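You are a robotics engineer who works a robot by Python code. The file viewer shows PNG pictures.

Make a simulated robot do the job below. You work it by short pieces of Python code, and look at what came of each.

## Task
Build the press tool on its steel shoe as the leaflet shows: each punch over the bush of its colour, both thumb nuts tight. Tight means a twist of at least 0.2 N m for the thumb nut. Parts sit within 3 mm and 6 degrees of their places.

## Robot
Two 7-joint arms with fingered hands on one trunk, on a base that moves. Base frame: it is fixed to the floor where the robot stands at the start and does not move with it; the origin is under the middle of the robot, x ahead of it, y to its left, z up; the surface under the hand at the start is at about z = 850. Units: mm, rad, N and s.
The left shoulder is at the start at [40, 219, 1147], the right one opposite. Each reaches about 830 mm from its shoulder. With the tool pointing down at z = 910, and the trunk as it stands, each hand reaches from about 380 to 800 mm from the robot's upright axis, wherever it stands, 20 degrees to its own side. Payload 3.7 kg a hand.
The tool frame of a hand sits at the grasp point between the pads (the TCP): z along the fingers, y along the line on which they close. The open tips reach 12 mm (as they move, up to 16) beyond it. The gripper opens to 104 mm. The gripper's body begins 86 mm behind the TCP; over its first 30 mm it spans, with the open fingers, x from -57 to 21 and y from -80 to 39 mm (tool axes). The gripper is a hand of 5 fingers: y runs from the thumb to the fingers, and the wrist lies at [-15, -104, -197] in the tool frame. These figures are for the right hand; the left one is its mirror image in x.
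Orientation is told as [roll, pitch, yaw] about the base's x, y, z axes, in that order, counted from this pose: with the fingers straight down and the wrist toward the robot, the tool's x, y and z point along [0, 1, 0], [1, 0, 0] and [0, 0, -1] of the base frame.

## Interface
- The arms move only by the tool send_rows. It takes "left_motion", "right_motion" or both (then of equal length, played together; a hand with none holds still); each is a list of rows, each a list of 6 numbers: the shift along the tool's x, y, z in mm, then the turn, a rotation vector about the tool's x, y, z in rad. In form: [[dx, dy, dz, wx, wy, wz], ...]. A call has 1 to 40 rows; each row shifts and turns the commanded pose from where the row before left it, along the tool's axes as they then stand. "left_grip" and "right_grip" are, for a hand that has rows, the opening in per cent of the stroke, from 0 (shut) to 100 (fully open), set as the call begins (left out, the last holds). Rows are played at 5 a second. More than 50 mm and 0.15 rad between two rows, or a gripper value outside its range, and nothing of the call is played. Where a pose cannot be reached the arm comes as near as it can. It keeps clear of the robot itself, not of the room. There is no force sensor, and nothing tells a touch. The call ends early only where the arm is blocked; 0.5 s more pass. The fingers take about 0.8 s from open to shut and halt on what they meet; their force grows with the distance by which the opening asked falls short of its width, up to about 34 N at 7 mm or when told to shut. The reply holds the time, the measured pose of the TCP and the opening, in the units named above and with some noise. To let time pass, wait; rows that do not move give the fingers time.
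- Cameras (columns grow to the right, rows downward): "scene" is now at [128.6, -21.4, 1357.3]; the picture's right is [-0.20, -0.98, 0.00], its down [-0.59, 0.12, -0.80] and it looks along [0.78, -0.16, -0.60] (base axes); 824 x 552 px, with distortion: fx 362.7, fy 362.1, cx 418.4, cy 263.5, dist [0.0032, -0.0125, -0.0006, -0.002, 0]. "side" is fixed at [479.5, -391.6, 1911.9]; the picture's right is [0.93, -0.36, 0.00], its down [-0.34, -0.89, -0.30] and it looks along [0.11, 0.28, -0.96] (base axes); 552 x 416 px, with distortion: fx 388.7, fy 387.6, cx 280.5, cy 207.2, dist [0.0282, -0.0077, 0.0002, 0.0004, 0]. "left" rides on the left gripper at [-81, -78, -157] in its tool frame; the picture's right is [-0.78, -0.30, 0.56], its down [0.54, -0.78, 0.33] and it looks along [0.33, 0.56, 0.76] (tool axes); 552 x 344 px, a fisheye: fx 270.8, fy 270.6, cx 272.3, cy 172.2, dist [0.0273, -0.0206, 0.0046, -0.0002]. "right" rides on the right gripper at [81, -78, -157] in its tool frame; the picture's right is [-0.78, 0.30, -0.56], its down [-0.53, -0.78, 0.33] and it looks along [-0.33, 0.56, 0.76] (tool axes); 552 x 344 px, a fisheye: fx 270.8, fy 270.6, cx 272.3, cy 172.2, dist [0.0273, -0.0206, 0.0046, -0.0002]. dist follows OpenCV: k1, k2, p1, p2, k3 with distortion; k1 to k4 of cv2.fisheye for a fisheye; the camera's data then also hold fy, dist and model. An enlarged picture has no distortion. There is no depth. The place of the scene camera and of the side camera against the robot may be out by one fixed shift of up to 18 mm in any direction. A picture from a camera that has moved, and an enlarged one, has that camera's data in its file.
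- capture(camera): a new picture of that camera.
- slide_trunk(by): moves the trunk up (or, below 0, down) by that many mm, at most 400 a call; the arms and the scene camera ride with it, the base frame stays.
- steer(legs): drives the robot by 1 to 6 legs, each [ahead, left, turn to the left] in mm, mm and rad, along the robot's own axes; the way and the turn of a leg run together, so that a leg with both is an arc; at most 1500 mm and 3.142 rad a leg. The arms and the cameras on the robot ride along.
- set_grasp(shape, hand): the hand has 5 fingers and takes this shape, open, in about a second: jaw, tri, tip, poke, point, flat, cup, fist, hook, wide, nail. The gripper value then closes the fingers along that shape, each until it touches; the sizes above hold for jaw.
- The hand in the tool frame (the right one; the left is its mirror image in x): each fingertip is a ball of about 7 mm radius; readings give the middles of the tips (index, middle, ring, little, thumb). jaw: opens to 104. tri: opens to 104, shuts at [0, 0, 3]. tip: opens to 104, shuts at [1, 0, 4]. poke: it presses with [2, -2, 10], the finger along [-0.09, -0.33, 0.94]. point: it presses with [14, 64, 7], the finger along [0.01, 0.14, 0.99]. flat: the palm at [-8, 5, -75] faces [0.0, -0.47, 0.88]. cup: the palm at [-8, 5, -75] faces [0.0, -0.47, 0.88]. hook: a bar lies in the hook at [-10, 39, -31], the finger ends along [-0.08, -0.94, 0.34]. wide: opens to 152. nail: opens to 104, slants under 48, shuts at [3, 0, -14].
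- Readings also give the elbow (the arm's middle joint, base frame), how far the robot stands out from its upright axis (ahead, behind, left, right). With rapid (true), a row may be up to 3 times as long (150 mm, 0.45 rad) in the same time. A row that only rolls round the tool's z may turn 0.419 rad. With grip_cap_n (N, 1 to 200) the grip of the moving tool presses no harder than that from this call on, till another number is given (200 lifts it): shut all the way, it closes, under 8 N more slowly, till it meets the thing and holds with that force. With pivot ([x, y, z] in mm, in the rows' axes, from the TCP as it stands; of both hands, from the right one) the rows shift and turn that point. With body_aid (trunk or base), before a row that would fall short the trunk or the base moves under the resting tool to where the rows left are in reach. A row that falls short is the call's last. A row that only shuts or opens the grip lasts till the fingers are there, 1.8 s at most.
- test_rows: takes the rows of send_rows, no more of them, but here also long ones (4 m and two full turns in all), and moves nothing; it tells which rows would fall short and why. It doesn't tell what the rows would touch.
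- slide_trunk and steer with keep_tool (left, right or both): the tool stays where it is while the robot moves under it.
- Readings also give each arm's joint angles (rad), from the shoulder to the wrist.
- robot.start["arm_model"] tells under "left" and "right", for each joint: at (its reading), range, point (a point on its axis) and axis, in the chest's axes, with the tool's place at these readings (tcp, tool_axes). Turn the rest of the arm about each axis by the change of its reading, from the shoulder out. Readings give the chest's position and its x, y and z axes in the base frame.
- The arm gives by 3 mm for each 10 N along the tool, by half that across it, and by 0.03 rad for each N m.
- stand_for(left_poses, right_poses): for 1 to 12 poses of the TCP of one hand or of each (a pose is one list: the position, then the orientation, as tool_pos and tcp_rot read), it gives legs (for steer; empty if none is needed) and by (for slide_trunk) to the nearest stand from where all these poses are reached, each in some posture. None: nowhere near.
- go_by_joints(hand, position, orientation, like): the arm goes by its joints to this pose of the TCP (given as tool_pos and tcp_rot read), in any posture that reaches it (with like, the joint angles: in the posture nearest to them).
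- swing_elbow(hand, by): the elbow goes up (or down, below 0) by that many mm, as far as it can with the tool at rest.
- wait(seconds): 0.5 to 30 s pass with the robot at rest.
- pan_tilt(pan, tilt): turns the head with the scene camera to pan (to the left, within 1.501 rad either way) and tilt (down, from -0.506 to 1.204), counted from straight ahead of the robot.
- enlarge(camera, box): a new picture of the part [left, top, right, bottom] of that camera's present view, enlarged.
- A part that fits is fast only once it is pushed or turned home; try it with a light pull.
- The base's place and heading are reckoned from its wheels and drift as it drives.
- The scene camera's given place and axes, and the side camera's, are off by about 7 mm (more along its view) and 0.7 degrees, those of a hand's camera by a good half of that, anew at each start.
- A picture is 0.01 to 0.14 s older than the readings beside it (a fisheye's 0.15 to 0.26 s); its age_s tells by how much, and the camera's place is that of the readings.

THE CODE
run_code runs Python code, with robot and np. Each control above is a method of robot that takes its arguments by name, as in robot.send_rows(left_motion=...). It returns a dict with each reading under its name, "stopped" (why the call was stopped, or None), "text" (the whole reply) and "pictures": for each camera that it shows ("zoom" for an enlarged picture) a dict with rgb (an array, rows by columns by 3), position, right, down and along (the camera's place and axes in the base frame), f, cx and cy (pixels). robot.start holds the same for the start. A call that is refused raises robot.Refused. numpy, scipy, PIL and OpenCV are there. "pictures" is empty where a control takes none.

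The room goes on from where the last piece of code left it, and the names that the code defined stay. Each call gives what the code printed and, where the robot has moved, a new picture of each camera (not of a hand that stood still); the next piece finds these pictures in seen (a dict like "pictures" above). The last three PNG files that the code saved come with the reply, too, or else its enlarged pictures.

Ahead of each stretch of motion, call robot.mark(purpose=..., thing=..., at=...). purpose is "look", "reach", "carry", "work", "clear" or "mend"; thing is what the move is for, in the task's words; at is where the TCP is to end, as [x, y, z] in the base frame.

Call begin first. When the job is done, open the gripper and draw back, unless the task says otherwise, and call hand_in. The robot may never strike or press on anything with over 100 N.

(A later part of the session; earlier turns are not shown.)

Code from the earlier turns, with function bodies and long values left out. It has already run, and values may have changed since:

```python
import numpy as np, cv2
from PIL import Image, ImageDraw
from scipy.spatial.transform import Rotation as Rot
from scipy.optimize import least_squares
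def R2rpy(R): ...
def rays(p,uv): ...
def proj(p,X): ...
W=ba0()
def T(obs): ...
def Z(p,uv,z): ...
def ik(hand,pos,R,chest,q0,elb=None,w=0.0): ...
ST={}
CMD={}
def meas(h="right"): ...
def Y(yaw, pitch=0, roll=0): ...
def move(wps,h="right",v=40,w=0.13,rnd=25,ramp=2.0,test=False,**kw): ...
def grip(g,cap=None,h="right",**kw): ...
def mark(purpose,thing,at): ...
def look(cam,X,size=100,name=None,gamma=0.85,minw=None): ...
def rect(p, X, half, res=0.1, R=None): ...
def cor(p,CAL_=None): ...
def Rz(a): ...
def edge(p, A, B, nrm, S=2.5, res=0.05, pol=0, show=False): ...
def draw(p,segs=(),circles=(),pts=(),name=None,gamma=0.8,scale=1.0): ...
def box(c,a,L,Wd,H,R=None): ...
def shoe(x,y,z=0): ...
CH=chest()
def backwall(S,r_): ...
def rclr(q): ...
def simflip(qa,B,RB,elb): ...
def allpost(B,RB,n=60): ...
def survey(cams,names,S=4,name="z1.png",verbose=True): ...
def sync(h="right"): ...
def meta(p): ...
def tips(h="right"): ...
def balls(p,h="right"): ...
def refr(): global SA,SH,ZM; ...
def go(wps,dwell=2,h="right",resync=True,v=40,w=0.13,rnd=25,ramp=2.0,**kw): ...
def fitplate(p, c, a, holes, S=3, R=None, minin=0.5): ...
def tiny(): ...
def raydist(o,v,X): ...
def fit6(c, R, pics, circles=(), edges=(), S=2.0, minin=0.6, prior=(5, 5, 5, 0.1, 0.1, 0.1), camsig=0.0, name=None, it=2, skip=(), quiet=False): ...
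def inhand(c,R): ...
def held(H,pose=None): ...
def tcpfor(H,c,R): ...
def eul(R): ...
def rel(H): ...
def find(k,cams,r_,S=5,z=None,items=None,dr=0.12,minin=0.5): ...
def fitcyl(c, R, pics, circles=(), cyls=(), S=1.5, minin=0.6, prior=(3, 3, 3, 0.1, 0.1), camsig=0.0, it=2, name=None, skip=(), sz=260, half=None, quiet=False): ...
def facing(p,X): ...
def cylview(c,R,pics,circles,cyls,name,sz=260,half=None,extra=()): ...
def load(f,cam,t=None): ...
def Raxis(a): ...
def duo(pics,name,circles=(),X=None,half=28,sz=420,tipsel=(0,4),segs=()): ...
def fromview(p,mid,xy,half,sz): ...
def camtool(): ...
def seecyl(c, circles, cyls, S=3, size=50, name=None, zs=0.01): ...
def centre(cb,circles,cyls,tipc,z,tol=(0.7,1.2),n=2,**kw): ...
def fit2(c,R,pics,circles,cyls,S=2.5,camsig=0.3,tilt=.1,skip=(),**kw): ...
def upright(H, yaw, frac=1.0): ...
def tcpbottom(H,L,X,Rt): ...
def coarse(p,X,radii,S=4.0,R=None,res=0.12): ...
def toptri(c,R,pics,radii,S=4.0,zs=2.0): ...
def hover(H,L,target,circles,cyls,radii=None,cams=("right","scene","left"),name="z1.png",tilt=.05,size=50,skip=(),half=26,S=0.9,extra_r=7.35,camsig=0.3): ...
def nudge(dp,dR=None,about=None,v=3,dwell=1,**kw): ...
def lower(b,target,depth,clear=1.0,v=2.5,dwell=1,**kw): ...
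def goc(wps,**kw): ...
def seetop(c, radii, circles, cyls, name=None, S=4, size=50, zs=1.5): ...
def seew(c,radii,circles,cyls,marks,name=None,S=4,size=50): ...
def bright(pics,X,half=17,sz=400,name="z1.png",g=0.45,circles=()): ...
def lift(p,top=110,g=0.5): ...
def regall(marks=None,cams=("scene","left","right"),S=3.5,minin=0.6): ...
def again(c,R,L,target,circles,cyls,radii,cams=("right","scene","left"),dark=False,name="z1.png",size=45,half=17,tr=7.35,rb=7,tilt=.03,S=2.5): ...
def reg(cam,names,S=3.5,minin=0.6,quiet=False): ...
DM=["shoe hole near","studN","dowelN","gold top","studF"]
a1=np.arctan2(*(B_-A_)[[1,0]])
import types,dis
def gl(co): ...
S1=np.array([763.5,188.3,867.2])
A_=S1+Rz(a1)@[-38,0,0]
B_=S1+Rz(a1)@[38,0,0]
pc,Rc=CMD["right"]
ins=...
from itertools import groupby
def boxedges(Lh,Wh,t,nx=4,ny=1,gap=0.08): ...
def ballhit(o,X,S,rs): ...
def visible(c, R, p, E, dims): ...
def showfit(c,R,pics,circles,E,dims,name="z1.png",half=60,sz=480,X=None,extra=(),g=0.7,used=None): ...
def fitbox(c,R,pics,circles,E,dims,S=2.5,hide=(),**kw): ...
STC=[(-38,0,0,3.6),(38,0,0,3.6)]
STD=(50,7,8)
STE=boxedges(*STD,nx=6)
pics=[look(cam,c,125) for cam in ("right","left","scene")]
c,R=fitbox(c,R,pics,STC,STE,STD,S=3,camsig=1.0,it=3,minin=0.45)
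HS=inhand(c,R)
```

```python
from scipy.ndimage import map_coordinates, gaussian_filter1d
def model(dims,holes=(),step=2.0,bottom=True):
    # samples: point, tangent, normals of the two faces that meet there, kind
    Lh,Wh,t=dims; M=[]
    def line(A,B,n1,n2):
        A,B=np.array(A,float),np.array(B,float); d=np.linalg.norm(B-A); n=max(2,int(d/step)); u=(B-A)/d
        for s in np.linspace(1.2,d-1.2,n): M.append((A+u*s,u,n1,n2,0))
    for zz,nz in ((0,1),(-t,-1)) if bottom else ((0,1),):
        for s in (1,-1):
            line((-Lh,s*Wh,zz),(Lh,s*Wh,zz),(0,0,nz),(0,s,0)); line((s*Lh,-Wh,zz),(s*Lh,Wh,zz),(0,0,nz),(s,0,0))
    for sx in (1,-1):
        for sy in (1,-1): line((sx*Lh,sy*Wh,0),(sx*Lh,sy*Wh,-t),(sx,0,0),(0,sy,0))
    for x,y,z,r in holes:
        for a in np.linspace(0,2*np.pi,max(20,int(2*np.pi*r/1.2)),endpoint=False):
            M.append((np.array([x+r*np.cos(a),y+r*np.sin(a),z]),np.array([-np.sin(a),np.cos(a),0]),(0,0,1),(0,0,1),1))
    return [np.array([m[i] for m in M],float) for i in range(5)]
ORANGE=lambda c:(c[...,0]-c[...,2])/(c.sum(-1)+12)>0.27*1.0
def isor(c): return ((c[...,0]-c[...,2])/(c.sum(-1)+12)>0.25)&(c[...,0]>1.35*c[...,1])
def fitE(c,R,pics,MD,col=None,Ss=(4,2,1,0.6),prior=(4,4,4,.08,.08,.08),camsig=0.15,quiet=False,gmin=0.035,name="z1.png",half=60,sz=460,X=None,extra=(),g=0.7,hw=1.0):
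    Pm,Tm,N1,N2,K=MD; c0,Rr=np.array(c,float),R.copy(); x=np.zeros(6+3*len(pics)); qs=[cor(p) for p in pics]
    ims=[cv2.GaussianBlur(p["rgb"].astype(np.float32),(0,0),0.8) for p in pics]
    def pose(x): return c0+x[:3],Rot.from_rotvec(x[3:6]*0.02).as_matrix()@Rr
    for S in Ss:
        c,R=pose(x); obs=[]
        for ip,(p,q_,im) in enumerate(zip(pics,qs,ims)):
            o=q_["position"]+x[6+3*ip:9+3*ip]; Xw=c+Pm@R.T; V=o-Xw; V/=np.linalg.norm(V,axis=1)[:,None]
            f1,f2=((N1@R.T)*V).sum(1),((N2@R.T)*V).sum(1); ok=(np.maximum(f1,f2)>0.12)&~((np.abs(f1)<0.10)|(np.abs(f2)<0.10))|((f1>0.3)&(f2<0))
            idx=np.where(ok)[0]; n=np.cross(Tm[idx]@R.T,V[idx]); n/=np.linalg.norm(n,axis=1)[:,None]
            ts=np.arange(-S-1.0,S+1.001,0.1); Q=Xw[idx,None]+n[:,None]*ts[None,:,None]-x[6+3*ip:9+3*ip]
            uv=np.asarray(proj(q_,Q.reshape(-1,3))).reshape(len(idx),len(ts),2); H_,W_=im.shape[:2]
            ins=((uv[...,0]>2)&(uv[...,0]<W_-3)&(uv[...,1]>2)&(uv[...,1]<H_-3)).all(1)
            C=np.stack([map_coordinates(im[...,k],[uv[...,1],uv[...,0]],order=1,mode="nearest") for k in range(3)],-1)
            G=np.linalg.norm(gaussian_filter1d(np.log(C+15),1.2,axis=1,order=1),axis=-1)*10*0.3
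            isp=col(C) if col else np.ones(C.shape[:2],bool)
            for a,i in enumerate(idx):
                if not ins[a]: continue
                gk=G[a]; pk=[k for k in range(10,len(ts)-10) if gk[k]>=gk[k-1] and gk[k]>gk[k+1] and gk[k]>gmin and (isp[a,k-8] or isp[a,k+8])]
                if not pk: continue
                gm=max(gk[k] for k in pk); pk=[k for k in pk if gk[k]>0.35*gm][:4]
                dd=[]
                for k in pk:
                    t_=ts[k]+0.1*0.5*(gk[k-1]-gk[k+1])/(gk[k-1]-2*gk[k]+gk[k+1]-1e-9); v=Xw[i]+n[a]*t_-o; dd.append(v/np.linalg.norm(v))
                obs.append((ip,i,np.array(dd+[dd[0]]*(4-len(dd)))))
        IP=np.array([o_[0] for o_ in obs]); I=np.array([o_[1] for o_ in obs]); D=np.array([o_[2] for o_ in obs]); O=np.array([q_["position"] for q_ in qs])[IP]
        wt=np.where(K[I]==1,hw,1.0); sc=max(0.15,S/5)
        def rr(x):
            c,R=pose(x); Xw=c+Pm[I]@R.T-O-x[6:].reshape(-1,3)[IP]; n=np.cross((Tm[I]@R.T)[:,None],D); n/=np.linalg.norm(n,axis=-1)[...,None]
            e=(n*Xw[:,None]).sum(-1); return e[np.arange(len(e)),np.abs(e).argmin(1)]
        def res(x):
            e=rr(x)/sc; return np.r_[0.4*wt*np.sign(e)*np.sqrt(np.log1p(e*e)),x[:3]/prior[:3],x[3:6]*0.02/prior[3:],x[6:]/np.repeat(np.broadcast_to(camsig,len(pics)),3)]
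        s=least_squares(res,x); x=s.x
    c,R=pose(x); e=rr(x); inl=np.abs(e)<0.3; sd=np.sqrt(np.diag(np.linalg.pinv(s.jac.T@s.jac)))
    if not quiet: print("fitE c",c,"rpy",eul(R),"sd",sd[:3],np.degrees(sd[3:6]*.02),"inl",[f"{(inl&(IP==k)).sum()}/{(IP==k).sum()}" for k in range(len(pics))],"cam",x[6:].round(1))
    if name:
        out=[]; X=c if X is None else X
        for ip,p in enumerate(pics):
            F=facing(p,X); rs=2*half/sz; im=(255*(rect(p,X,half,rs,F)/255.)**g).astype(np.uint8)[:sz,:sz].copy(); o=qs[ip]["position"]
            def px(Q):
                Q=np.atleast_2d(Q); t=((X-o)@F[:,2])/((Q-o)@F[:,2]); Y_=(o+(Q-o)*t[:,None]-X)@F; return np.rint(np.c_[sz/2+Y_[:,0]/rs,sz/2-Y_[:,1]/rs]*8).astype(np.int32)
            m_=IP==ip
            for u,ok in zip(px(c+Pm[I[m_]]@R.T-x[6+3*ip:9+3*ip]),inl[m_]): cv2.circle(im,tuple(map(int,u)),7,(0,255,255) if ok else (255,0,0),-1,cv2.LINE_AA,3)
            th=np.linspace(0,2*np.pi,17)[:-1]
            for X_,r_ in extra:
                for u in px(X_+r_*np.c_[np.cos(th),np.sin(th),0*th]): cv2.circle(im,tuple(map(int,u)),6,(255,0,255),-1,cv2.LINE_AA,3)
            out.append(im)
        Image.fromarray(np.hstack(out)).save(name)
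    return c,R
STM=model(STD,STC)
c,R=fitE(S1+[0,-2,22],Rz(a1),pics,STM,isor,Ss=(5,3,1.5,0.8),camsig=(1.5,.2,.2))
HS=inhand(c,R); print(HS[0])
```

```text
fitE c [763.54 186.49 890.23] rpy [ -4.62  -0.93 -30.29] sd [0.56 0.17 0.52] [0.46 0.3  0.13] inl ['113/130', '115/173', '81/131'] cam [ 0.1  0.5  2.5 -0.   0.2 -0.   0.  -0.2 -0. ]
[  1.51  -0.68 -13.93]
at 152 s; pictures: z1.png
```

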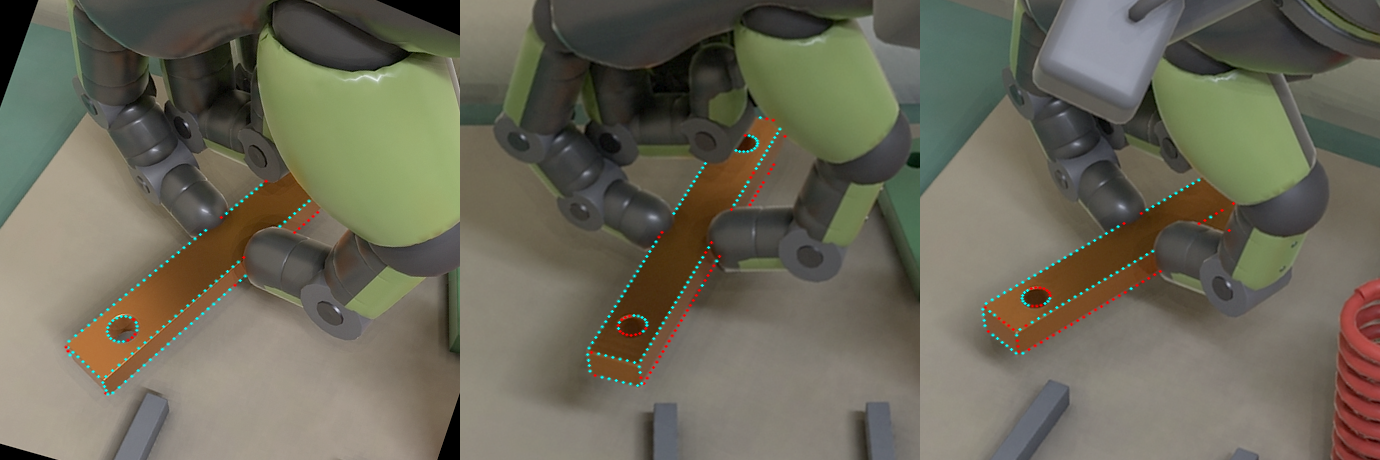

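```python
for t_ in (7,7.5,8):
    c2,R2=fitE(c,R,pics,model((50,7,t_),STC),isor,Ss=(2,1.2,0.7),camsig=(1.5,.3,.3),name=f"z{int(t_*2-13)}.png",half=40,X=c+R@[-18,0,0])
```

```text
fitE c [763.2  186.63 890.27] rpy [ -5.66  -1.59 -30.51] sd [0.68 0.23 0.64] [0.38 0.28 0.12] inl ['119/126', '136/166', '119/130'] cam [ 0.6  1.4  0.6  0.   0.   0.1 -0.  -0.1 -0.1]
fitE c [763.84 186.71 889.71] rpy [ -5.29  -1.61 -30.57] sd [0.69 0.24 0.65] [0.38 0.29 0.13] inl ['119/127', '120/168', '117/129'] cam [ 0.6  0.9  1.4  0.   0.2  0.1 -0.1 -0.2 -0.1]
fitE c [763.84 186.57 889.84] rpy [ -4.79  -1.05 -30.33] sd [0.71 0.24 0.67] [0.43 0.29 0.13] inl ['113/130', '112/172', '89/128'] cam [ 0.4  0.6  2.1 -0.1  0.3 -0.1  0.1 -0.3 -0. ]
at 152 s; pictures: z1.png, z2.png, z3.png
```

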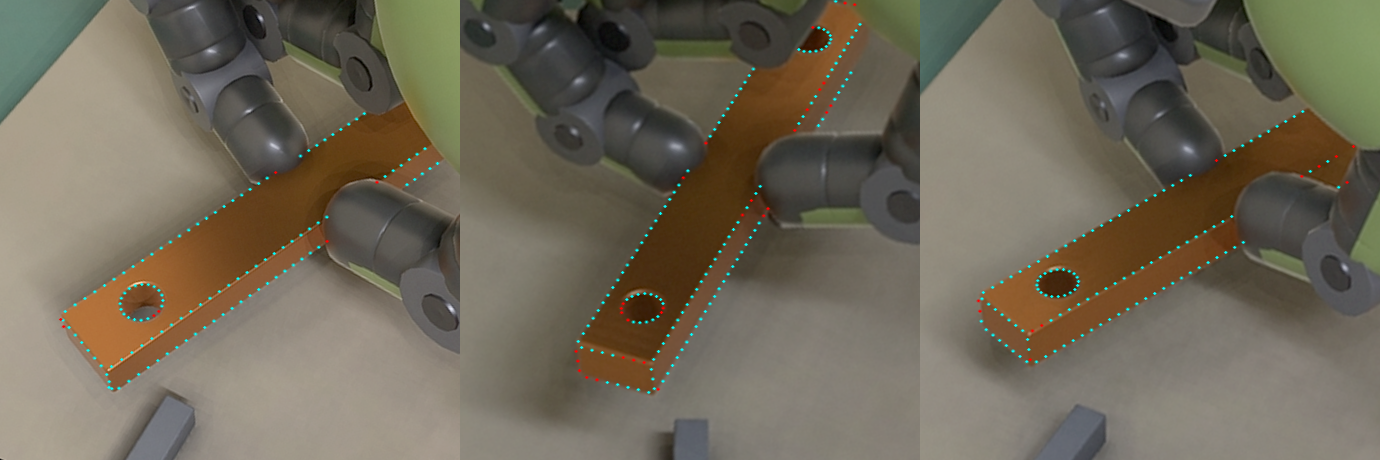

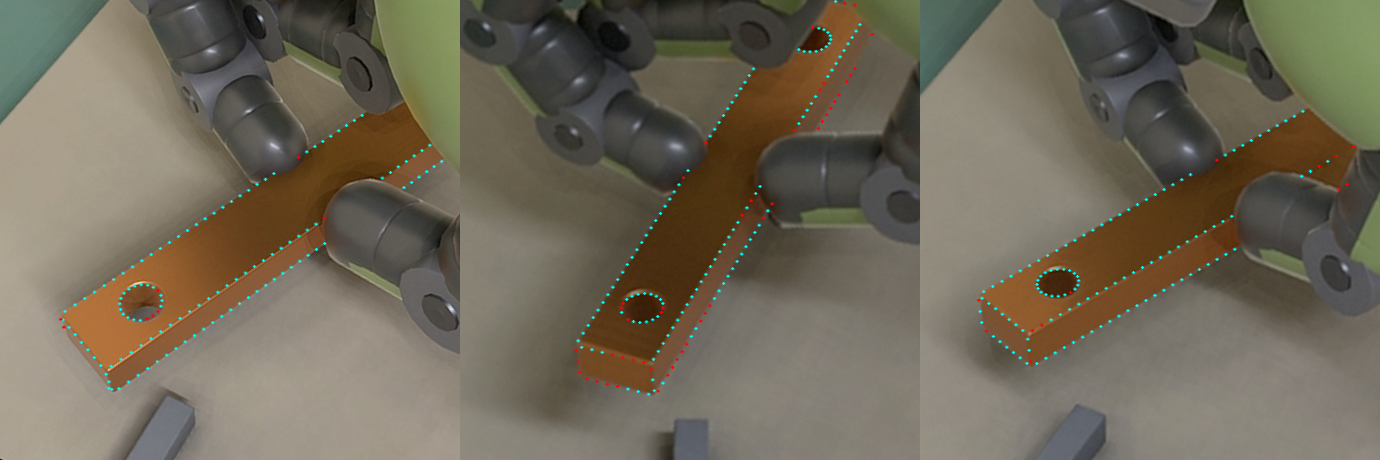

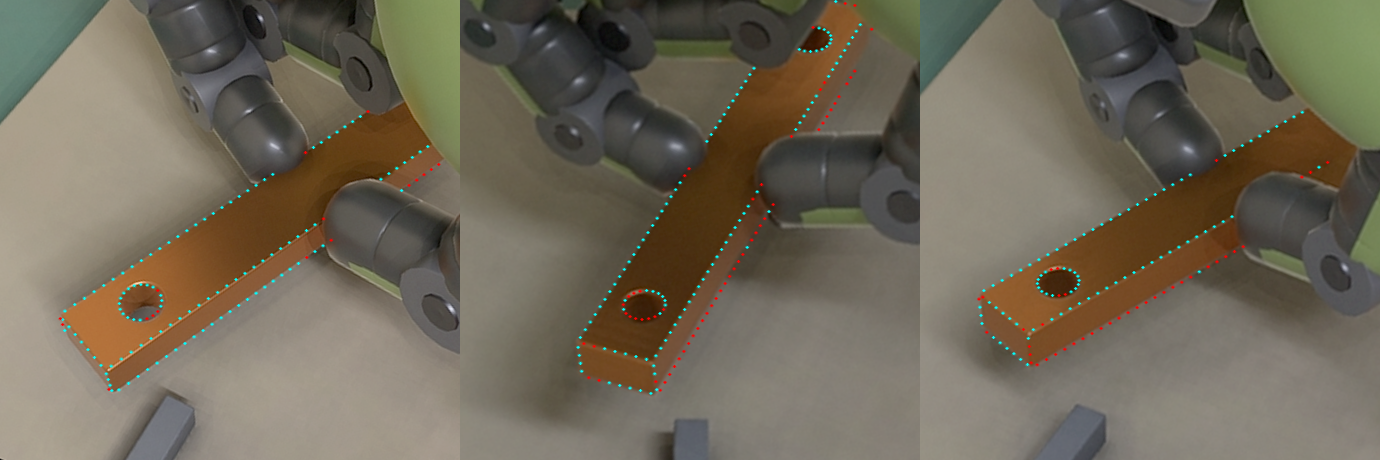

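```python
STD=(50,7,7); STM=model(STD,STC)
c,R=fitE(c,R,pics,STM,isor,Ss=(2,1.2,0.7),camsig=(1.5,.3,.3),name=None)
HS=inhand(c,R)
mid=(W["studF"]+W["dowelN"])/2; aP=np.arctan2(*(W["studF"]-W["dowelN"])[[1,0]]); print(mid,np.degrees(aP))
p1,R1=tcpfor(HS,np.r_[mid[:2],933+7+6],Rz(aP)); p1=p1-[0,2.5,1]
print(p1,np.degrees(R2rpy(R1)))
pa,Ra=meas()
mark("carry","orange strip",p1)
go([(pa+[-5,0,60],Ra),(p1+[60,25,22],R1),(p1+[0,0,12],R1),(p1,R1)],v=[22,32,20,8],rnd=25,dwell=3)
regall(DM)
c,R=held(HS,camtool())
pics=[look(cam,c,125) for cam in ("right","left","scene")]
c,R=fitE(c,R,pics,STM,isor,Ss=(4,2,1.2,0.7),camsig=.25,extra=[(W["studF"],3),(W["dowelN"],3)])
def holes_err(c,R,t,pairs):
    for (x_,y_),k in pairs: print("  ",k,"hole bottom minus pin top",c+R@[x_,y_,-t]-W[k])
holes_err(c,R,7,[((38,0),"studF"),((-38,0),"dowelN")])
```

```text
fitE c [763.2  186.63 890.27] rpy [ -5.66  -1.59 -30.51] sd [0.68 0.23 0.64] [0.38 0.28 0.12] inl ['119/126', '136/166', '119/130'] cam [ 0.6  1.4  0.6  0.   0.   0.1 -0.  -0.1 -0.1]
[566.87 113.82 928.53] -10.315113887750693
[568.72 113.13 931.12] [ 1.54 -5.65 79.61]
right t 155.0 pos [566.2 112.6 931.4] rpy [ 1.55 -5.84 79.7 ] err [-2.52 -0.53  0.28] [ 0.19 -0.03  0.09] w 9.1 elb [514.5, -302.9, 1137.8] q [ 1.14  0.9  -1.38  1.92  1.22 -0.77  0.11]
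reg scene [ 0.   0.2  0.1 -0.2  0.6 -0. ] shoe hole near:0.02 studN:0.06 gold top:0.04
reg left [-0.4  0.3  2.5  0.8 -1.4  0.8] shoe hole near:0.04 studN:0.03
reg right [ 0.2 -1.  -0.5 -3.1  6.4  1.4] shoe hole near:0.06 studN:0.28 gold top:0.09 studF:0.98
fitE c [563.98 111.42 945.74] rpy [ 1.63 -0.08 -9.71] sd [0.24 0.17 0.38] [0.67 0.26 0.12] inl ['108/126', '95/112', '105/109'] cam [-0.  -0.  -0.1 -0.  -0.   0.   0.1  0.   0.1]
   studF hole bottom minus pin top [-2.77 -1.82  5.82]
   dowelN hole bottom minus pin top [-2.91 -2.61 14.6 ]
at 155 s; pictures: scene, right, side, z1.png
```

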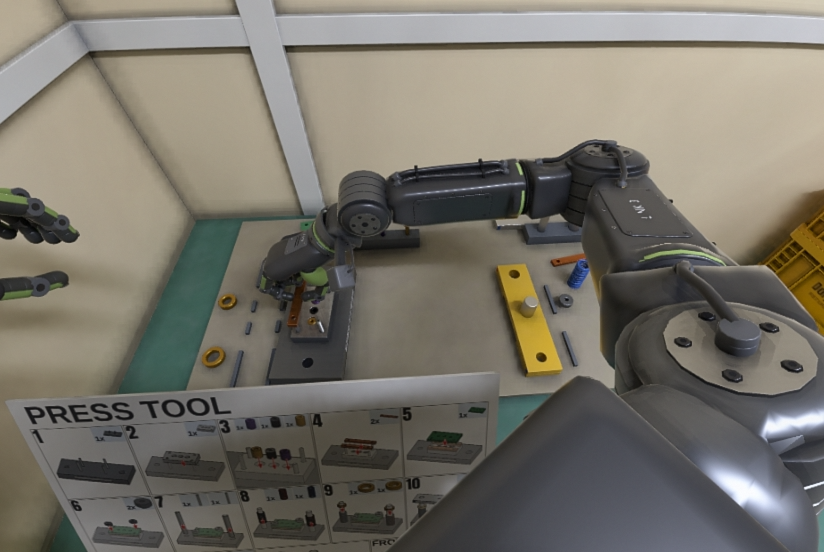

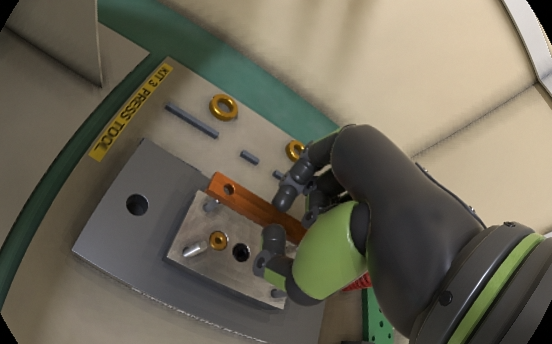

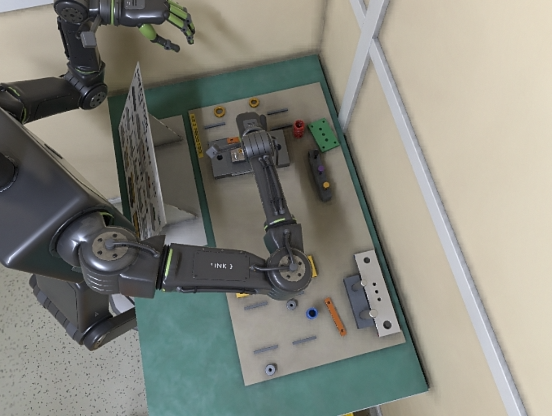

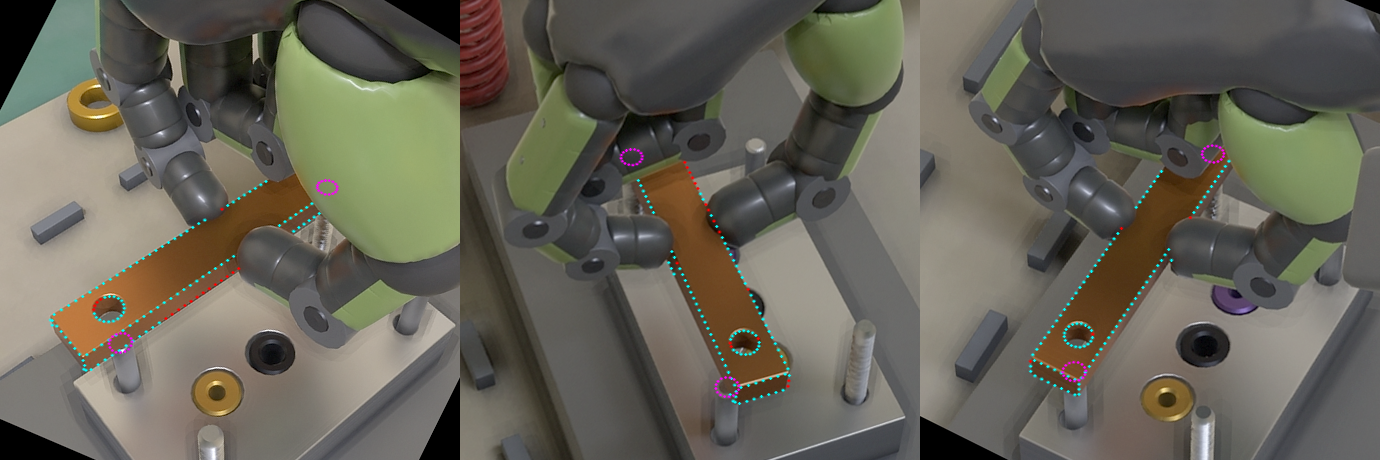

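```python
DM2=["shoe hole near","studN","gold top","dowelF"]
def remeasure(c,R,MD,col,marks,size=125,Ss=(3,2,1.2,0.7),cams=("right","left","scene"),camsig=.25,extra=None,**kw):
    regall(marks,cams=cams)
    pics=[look(cam,c,size) for cam in cams]; globals()["PICS"]=pics
    return fitE(c,R,pics,MD,col,Ss=Ss,camsig=camsig,extra=[(W[k],3) for k in("studF","dowelN","studN","dowelF")] if extra is None else extra,**kw)
c,R=remeasure(c,R,STM,isor,DM2,name=None)
holes_err(c,R,7,[((38,0),"studF"),((-38,0),"dowelN")])
def correct(c,R,ct,Rt_,v=2.5,dwell=3,frac=1.0,**kw):
    # shift and turn the command so that the held part goes from (c,R) to (ct,Rt_)
    dR=Rot.from_rotvec(Rot.from_matrix(Rt_@R.T).as_rotvec()*frac).as_matrix()
    return nudge(ct-c,dR=dR,about=c,v=v,dwell=dwell,**kw)
ct=np.r_[mid[:2],933+7+1.5]
correct(c,R,ct,Rz(aP))
c,R=remeasure(ct,Rz(aP),STM,isor,DM2)
holes_err(c,R,7,[((38,0),"studF"),((-38,0),"dowelN")])
```

```text
reg right [ 0.7 -0.7  0.5 -1.9  1.9  0.3] shoe hole near:0.02 studN:0.16 gold top:0.18
reg left [-0.5  0.4  1.8  1.4 -2.2  0.6] shoe hole near:0.06 studN:0.09 dowelF:0.03
reg scene [ 0.   0.2  0.1 -0.2  0.6 -0. ] shoe hole near:0.02 studN:0.06 gold top:0.04
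fitE c [563.96 111.47 945.6 ] rpy [ 1.5   0.02 -9.63] sd [0.24 0.17 0.38] [0.67 0.27 0.12] inl ['109/124', '95/110', '103/109'] cam [-0.  -0.  -0.1 -0.   0.   0.   0.   0.   0. ]
   studF hole bottom minus pin top [-2.8  -1.73  5.61]
   dowelN hole bottom minus pin top [-2.95 -2.62 14.54]
right t 156.5 pos [571.  113.7 925.8] rpy [ 1.66 -4.35 79.18] err [-0.57 -1.39 -1.18] [0.23 0.12 0.26] w 9.1 elb [518.8, -294.3, 1138.4] q [ 1.14  0.88 -1.39  1.9   1.22 -0.79  0.12]
reg right [ 1.3 -0.7 -0.1 -1.8  1.6  0.1] shoe hole near:0.01 studN:0.15 gold top:0.17
reg left [-0.6  0.4  1.7  1.6 -2.3  0.6] shoe hole near:0.06 studN:0.10 dowelF:0.03
reg scene [ 0.   0.2  0.1 -0.2  0.5 -0. ] shoe hole near:0.01 studN:0.06 gold top:0.04
fitE c [567.8  112.83 940.4 ] rpy [ -1.5    0.14 -10.28] sd [0.24 0.17 0.39] [0.64 0.27 0.12] inl ['117/124', '86/107', '103/111'] cam [-0.1 -0.  -0.  -0.   0.1 -0.   0.1 -0.   0. ]
   studF hole bottom minus pin top [ 0.89 -1.15  0.33]
   dowelN hole bottom minus pin top [ 0.88 -1.2   9.42]
at 157 s; pictures: scene, right, side, z1.png
```

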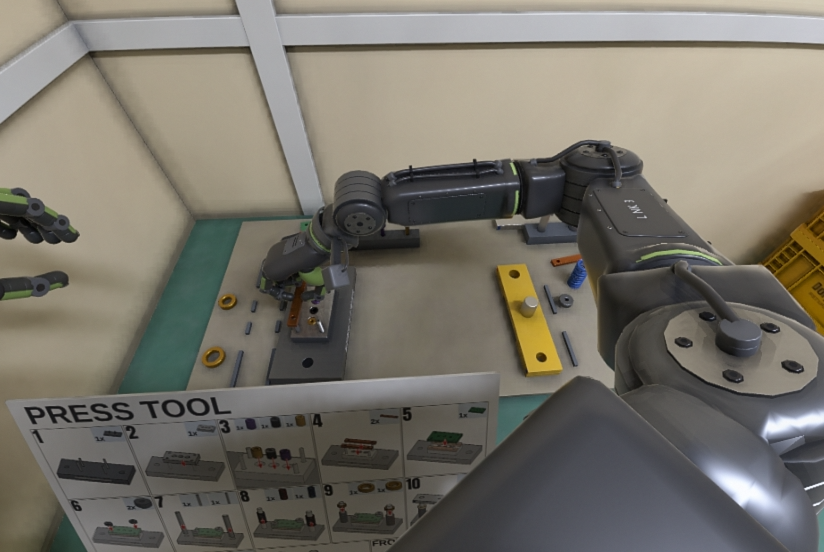

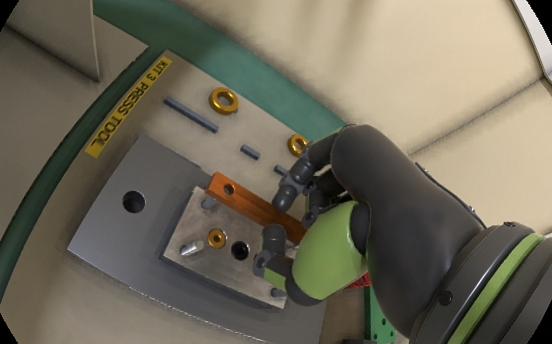

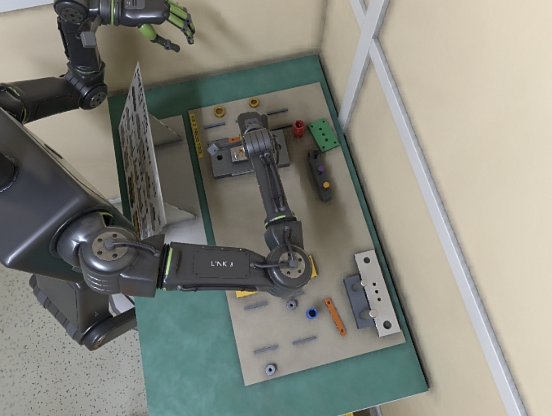

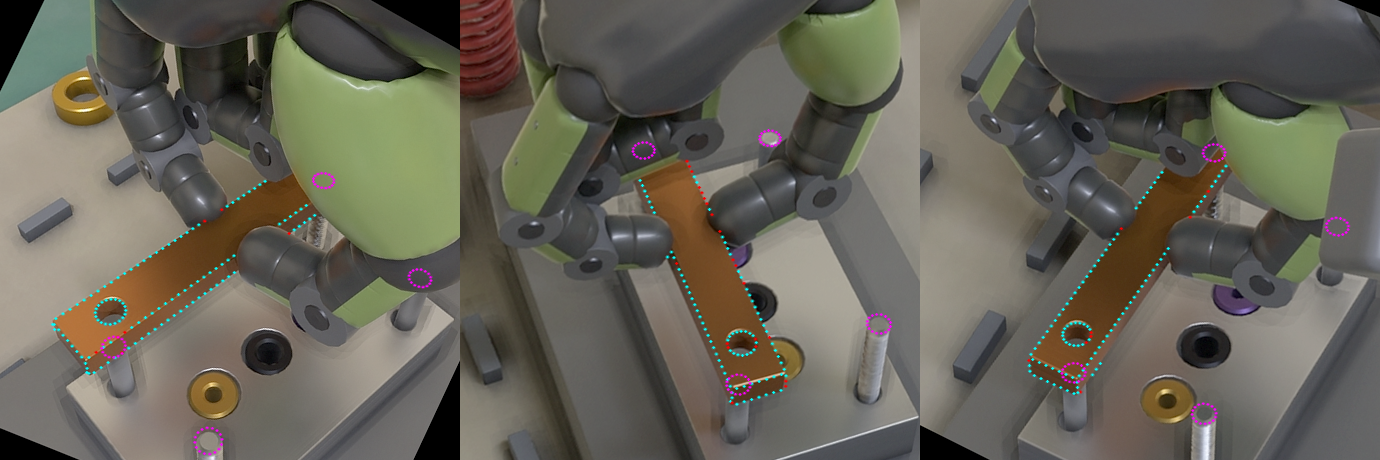

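```python
pc,Rc=CMD["right"]
goc([(pc+[-0.9,1.0,0],Rc),(pc+[-0.9,1.0,-7.5],Rc)],v=[1.5,3],ramp=1,rnd=0,dwell=3)
c,R=remeasure(c+[-.9,1,-7.5],R,STM,isor,DM2)
holes_err(c,R,7,[((38,0),"studF"),((-38,0),"dowelN")])
```

```text
right t 158.2 pos [570.  114.7 920.5] rpy [ 1.66 -4.35 79.18] err [-0.67 -1.39  1.02] [0.23 0.12 0.26] w 9.1 elb [514.6, -295.3, 1134.7] q [ 1.13  0.87 -1.4   1.89  1.21 -0.78  0.11]
reg right [ 0.4 -1.7  0.2 -1.3  1.4  1. ] shoe hole near:0.04 studN:0.12 gold top:0.17
reg left [-0.4  0.3  1.2  1.2 -3.8  0.1] shoe hole near:0.07 studN:0.14 dowelF:0.05
reg scene [ 0.   0.1 -0.5 -0.3  1.   1.2] shoe hole near:0.02 studN:0.14 gold top:0.07 dowelF:0.57
fitE c [567.36 114.04 933.74] rpy [ -1.41   0.37 -10.06] sd [0.24 0.17 0.39] [0.65 0.29 0.13] inl ['118/123', '88/110', '105/110'] cam [-0.  -0.1 -0.1  0.   0.   0.  -0.   0.1  0. ]
   studF hole bottom minus pin top [ 0.45  0.22 -6.48]
   dowelN hole bottom minus pin top [ 0.39 -0.11  2.91]
at 158 s; pictures: scene, right, side, z1.png
```

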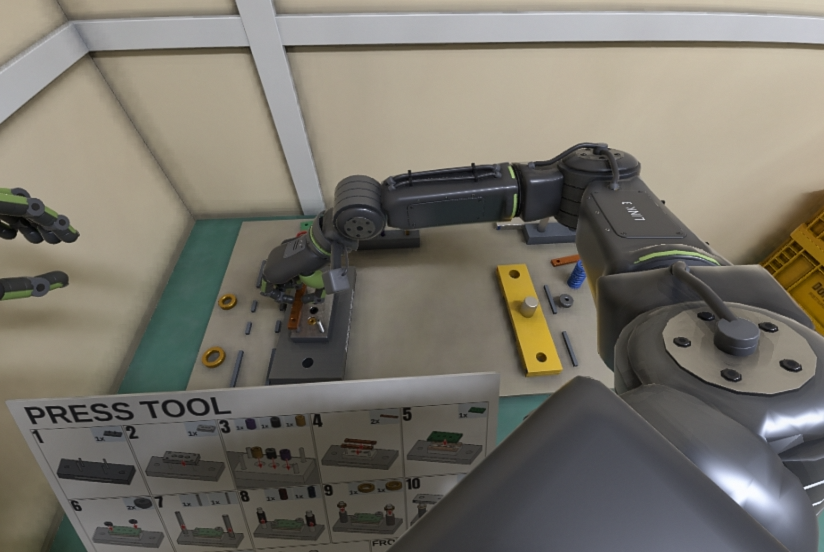

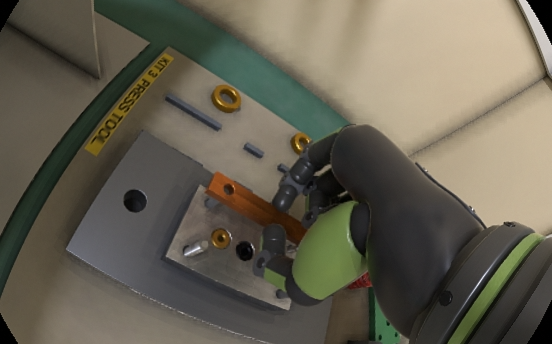

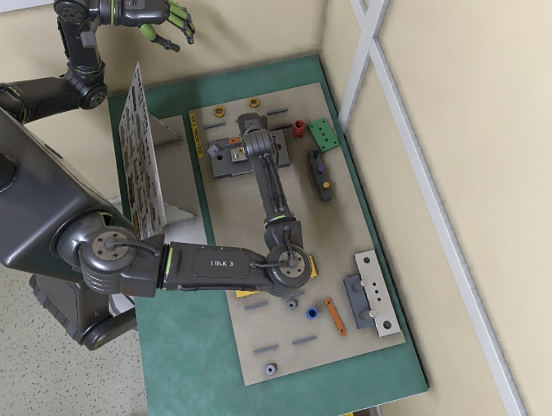

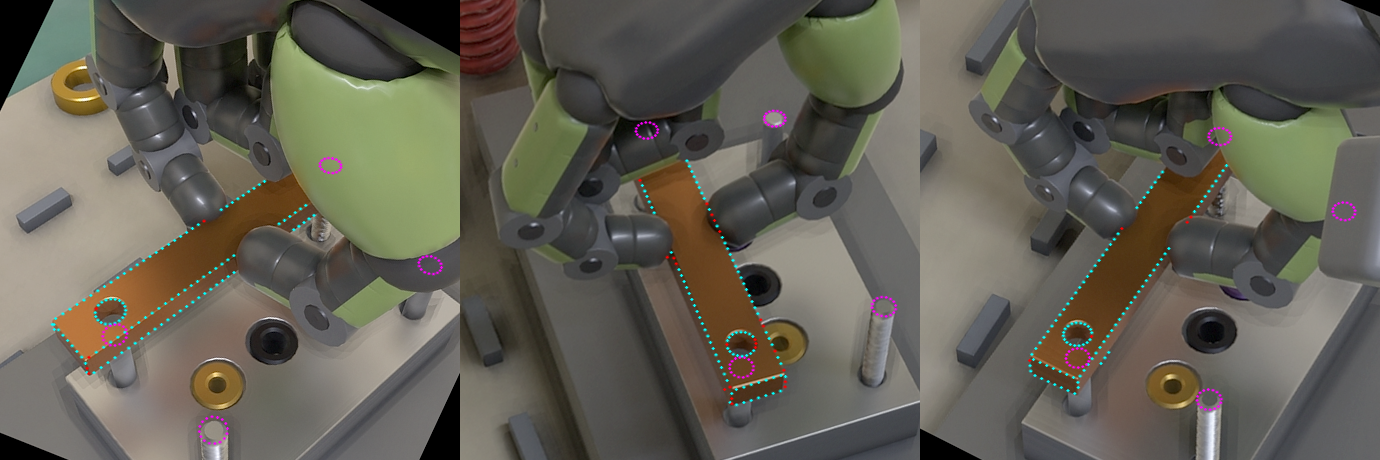

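```python
nudge([-0.3,0,-16.5],v=4,dwell=2)
DM3=["shoe hole near","studN","gold top"]
c,R=remeasure(c+[0,0,-16],R,STM,isor,DM3)
holes_err(c,R,7,[((38,0),"studF"),((-38,0),"dowelN")])
```

```text
right t 159.9 pos [568.8 113.9 901.5] rpy [ 1.89 -4.41 79.18] err [-1.57 -2.19 -1.48] [0.33 0.33 0.28] w 9.2 elb [515.5, -294.8, 1130.5] q [ 1.1   0.86 -1.41  1.87  1.18 -0.75  0.11]
reg right [-0.3 -1.1  0.6 -1.6  1.   0.1] shoe hole near:0.01 studN:0.16 gold top:0.14
reg left [-0.5  0.2  2.   1.1 -2.5  0.6] shoe hole near:0.04 studN:0.09 gold top:0.05
reg scene [-0.   0.1  0.  -0.1  0.7  0.1] shoe hole near:0.01 studN:0.08 gold top:0.08
fitE c [566.78 113.57 917.04] rpy [  0.07   3.82 -11.3 ] sd [0.24 0.18 0.4 ] [0.67 0.27 0.13] inl ['110/125', '84/96', '97/101'] cam [ 0.  0. -0. -0. -0.  0.  0.  0.  0.]
   studF hole bottom minus pin top [ -0.75  -0.78 -25.46]
   dowelN hole bottom minus pin top [ -0.34   0.47 -11.49]
at 160 s; pictures: scene, right, side, z1.png
```

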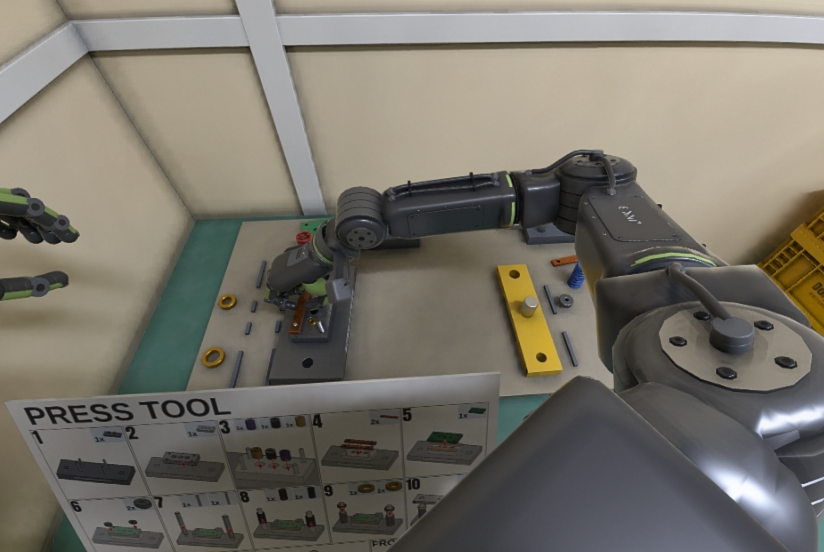

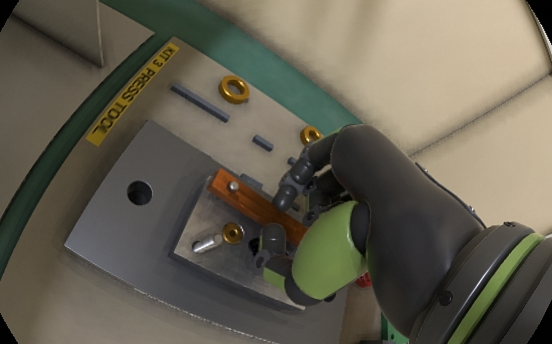

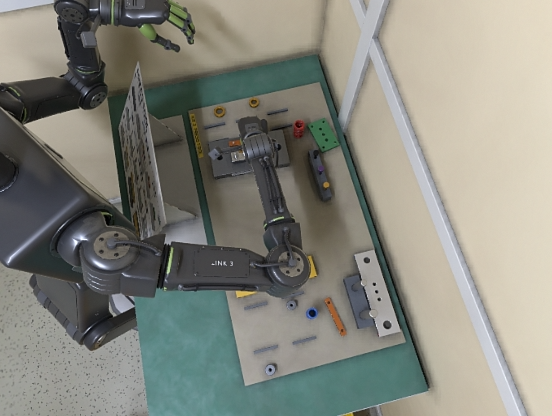

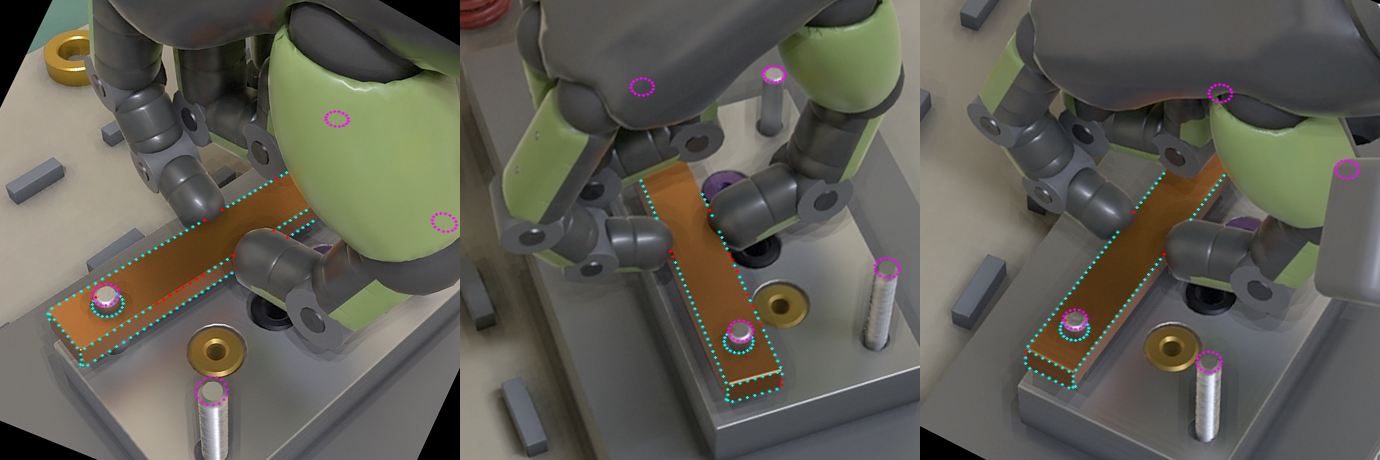

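```python
mark("clear","orange strip",meas()[0])
grip(25)
c,R=remeasure(np.r_[mid[:2],909.3],Rz(aP),STM,isor,DM3,Ss=(4,2,1.2,.7))
```

```text
right t 161.2 pos [568.3 115.4 903.2] rpy [ 1.6  -4.24 79.18] err [-2.07 -0.69  0.22] [0.1  0.09 0.26] w 26.1 elb [515.5, -294.8, 1130.5] q [ 1.1   0.86 -1.41  1.87  1.18 -0.75  0.11]
reg right [ 0.7 -0.3  0.7 -1.9  0.6 -0.4] shoe hole near:0.02 studN:0.15 gold top:0.11
reg left [-0.4  0.2  2.   0.8 -2.8  0.7] shoe hole near:0.05 studN:0.09 gold top:0.06
reg scene [-0.   0.1  0.1 -0.1  0.6  0.2] shoe hole near:0.02 studN:0.08 gold top:0.08
fitE c [566.52 113.72 909.76] rpy [ -1.27   0.09 -10.39] sd [0.23 0.17 0.39] [0.61 0.22 0.1 ] inl ['129/141', '96/107', '94/108'] cam [ 0.  -0.1 -0.   0.   0.   0.  -0.1  0.  -0. ]
at 161 s; pictures: scene, right, side, z1.png
```

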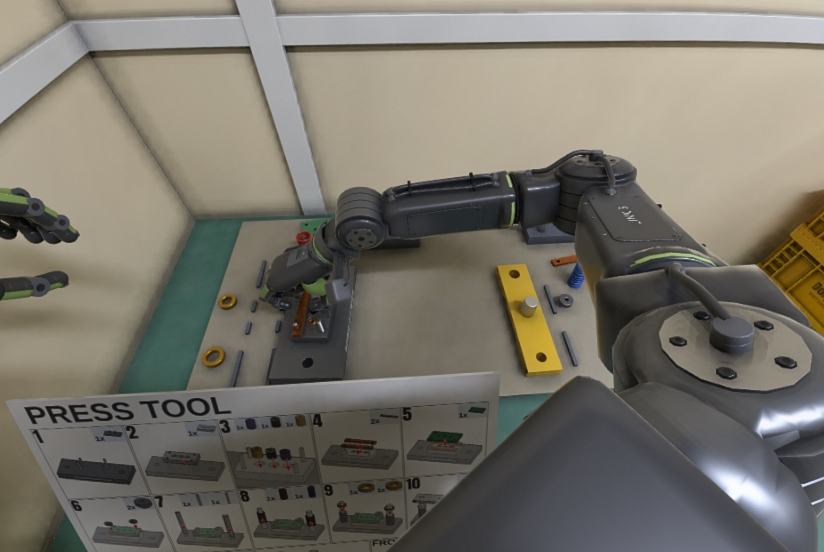

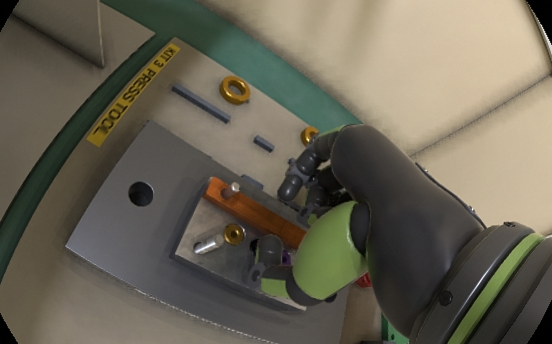

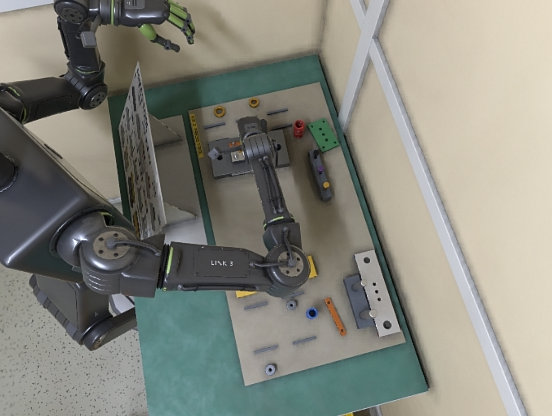

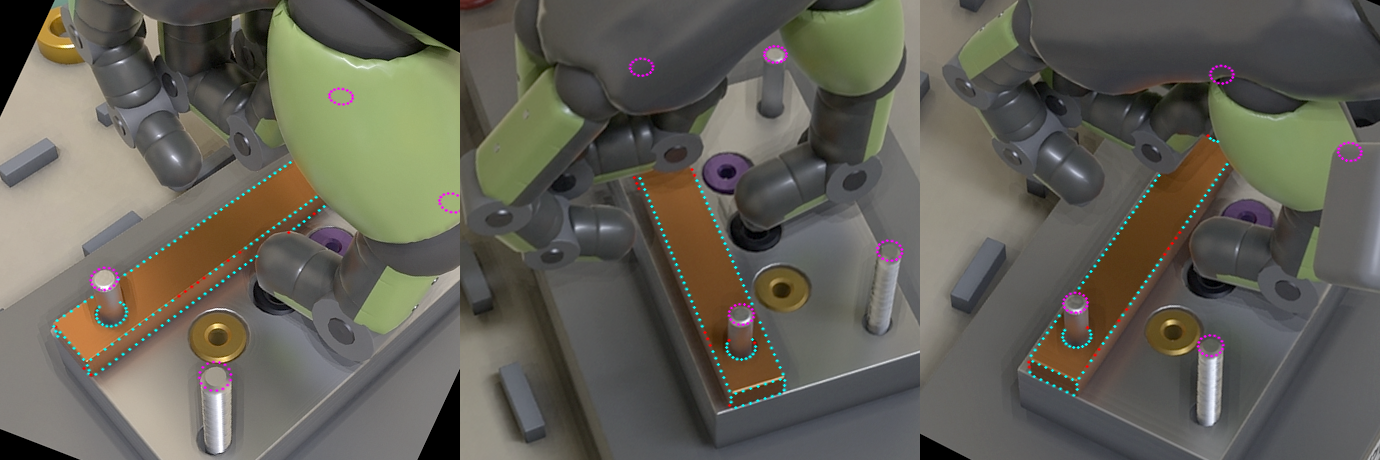

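```python
pt,Rt=meas()
pl=look("left",pt+[0,0,50],200,"z1.png"); ps=look("scene",pt+[0,0,50],200,"z2.png")
S2=(W["strip2 a"]+W["strip2 b"])/2
pd=look("side",S2,260,"z3.png")
```

```text
at 161 s; pictures: z1.png, z2.png, z3.png
```

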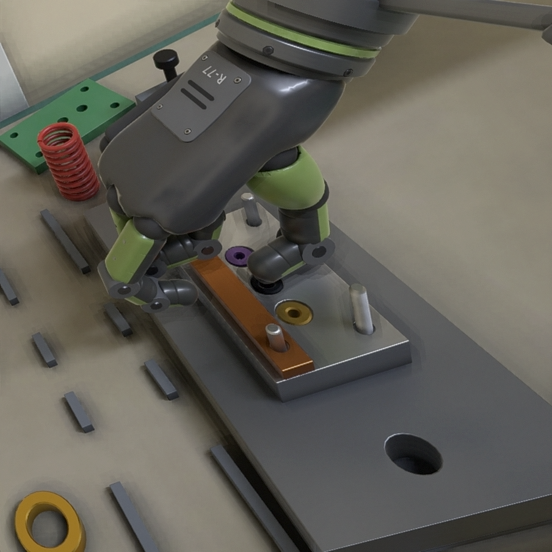

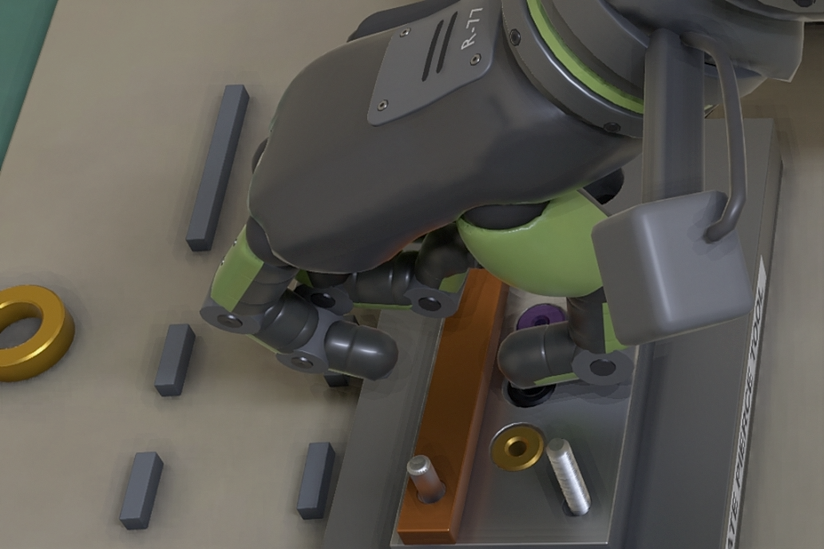

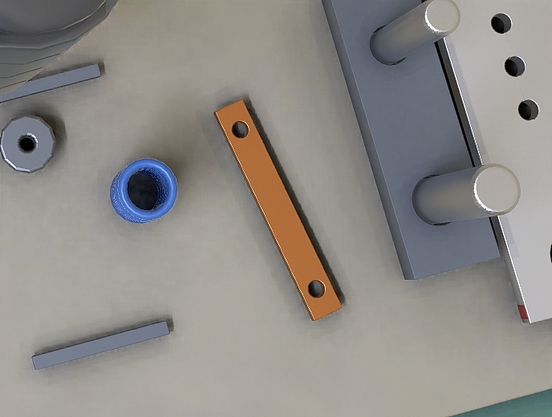

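```python
tiny()
pts={"idx PIP":((122,290),(231,321)),"idx DIP":((155,305),(300,361)),"th IP":((317,251),(603,367)),"mid PIP":((155,271),(322,298)),"mid DIP":((207,250),(429,303)),"screw1":((165,95),(404,33)),"screw2":((187,131),(382,105)),"screw3":((236,80),(475,60)),"idx MCP":((133,212),(266,238))}
for k,(u1,u2) in pts.items():
    X,e_=T([(pl,u1),(ps,u2)]); print(k,Rt.T@(X-pt),e_)
# silhouettes on the plane x=const
def onx(p,uv,x):
    q_=cor(p); v=rays(q_,np.array([uv],float))[0]; o=Rt.T@(q_["position"]-pt); v=Rt.T@v; return o+v*(x-o[0])/v[0]
for nm,uv,x in (("idx PIP outer",(201,310),4),("idx knuckle",(248,200),4),("mid knuckle",(253,160),-12),("hand back",(285,90),-12),("thumb outer",(640,370),3)): print(nm,onx(ps,uv,x))
for nm,uv,z in (("stand corner top",(414,279),887),("stand near edge top",(335,0),887),("stand near edge bottom",(404,279),859),("thick top",(496,188),999),("thin top",(442,16),999),("thick base",(436,200),887),("spring top",(148,187),919),("hole a",(240,129),866.3),("hole b",(316,288),866.3),("nut",(26,143),875)):
    print(nm,Z(pd,uv,z))
```

```text
idx PIP [  8.1   51.48 -36.54] [0.39 0.39]
idx DIP [  7.43  37.85 -17.23] [0.08 0.08]
th IP [  6.81 -43.49 -19.18] [0.26 0.26]
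mid PIP [ -1.5   30.85 -32.91] [0.84 0.84]
mid DIP [ -2.25   2.75 -33.42] [0.3 0.3]
screw1 [ -20.06   -2.37 -123.84] [1.65 1.65]
screw2 [  -1.69   -0.03 -115.74] [0.14 0.14]
screw3 [  -1.95  -24.73 -133.7 ] [0.33 0.33]
idx MCP [  7.9   33.51 -80.82] [4.87 4.87]
idx PIP outer [  4.    60.79 -34.49]
idx knuckle [  4.    37.47 -83.2 ]
mid knuckle [-12.    41.26 -79.24]
hand back [ -12.     27.19 -107.39]
thumb outer [  3.   -52.28 -12.18]
stand corner top [ 654.12 -464.79  887.  ]
stand near edge top [ 671.7  -341.71  887.  ]
stand near edge bottom [ 654.96 -465.    859.  ]
thick top [ 678.6  -438.01  999.  ]
thin top [ 687.26 -369.37  999.  ]
thick base [ 677.25 -438.01  887.  ]
spring top [ 557.93 -386.73  919.  ]
hole a [ 611.52 -377.93  866.3 ]
hole b [ 615.5  -453.69  866.3 ]
nut [ 518.   -348.52  875.  ]
at 161 s; pictures: t.png
```

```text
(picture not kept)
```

```python
tiny()
S2=np.array([613.5,-415.8,866.3]); a2=np.arctan2(-75.8,4.0); y2=np.degrees(a2)+90; R2=Y(y2)
pa,Ra=meas()
up=pa+[0,-8,62]
path=[(np.array([575,-100,975.]),Y(55)),(np.array([590,-340,965.]),Y(12)),(np.r_[S2[:2]+[-6,0],935],R2),(np.r_[S2[:2]+[-1,0],905],R2),(np.r_[S2[:2]+[-1,0],884],R2)]
move([(pa+[0,0,30],Ra),(up,Y(78))]+path,test=True)
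qq=np.array(ST["right_joint angles"])
for p_,R_ in [(up,Y(78))]+path:
    qq=ik("right",p_,R_,CH,qq)[0]; print(qq,rclr(qq))
```

```text
19 every row is in reach
right fingertips at the last pose, as now bent (base frame): [[633.0, -413.0, 896.0], [610.0, -426.0, 930.0], [608.0, -442.0, 940.0], [607.0, -453.0, 946.0], [592.0, -416.0, 897.0]]
[ 1.24  0.86 -1.37  1.94  1.24 -0.96  0.19] (85, 198, 935)
[ 1.2   1.56 -1.41  2.26  1.25 -0.78  0.31] (102, 175, 945)
[ 1.24  2.09 -1.63  2.14  1.18 -0.6   0.53] (102, 111, 935)
[ 1.23  2.07 -1.73  1.92  1.24 -0.48  0.5 ] (102, 83, 905)
[ 1.27  2.01 -1.84  1.87  1.13 -0.42  0.58] (102, 78, 875)
[ 1.31  1.98 -1.93  1.84  1.05 -0.37  0.66] (102, 78, 854)
at 161 s; pictures: scene, side, t.png
```

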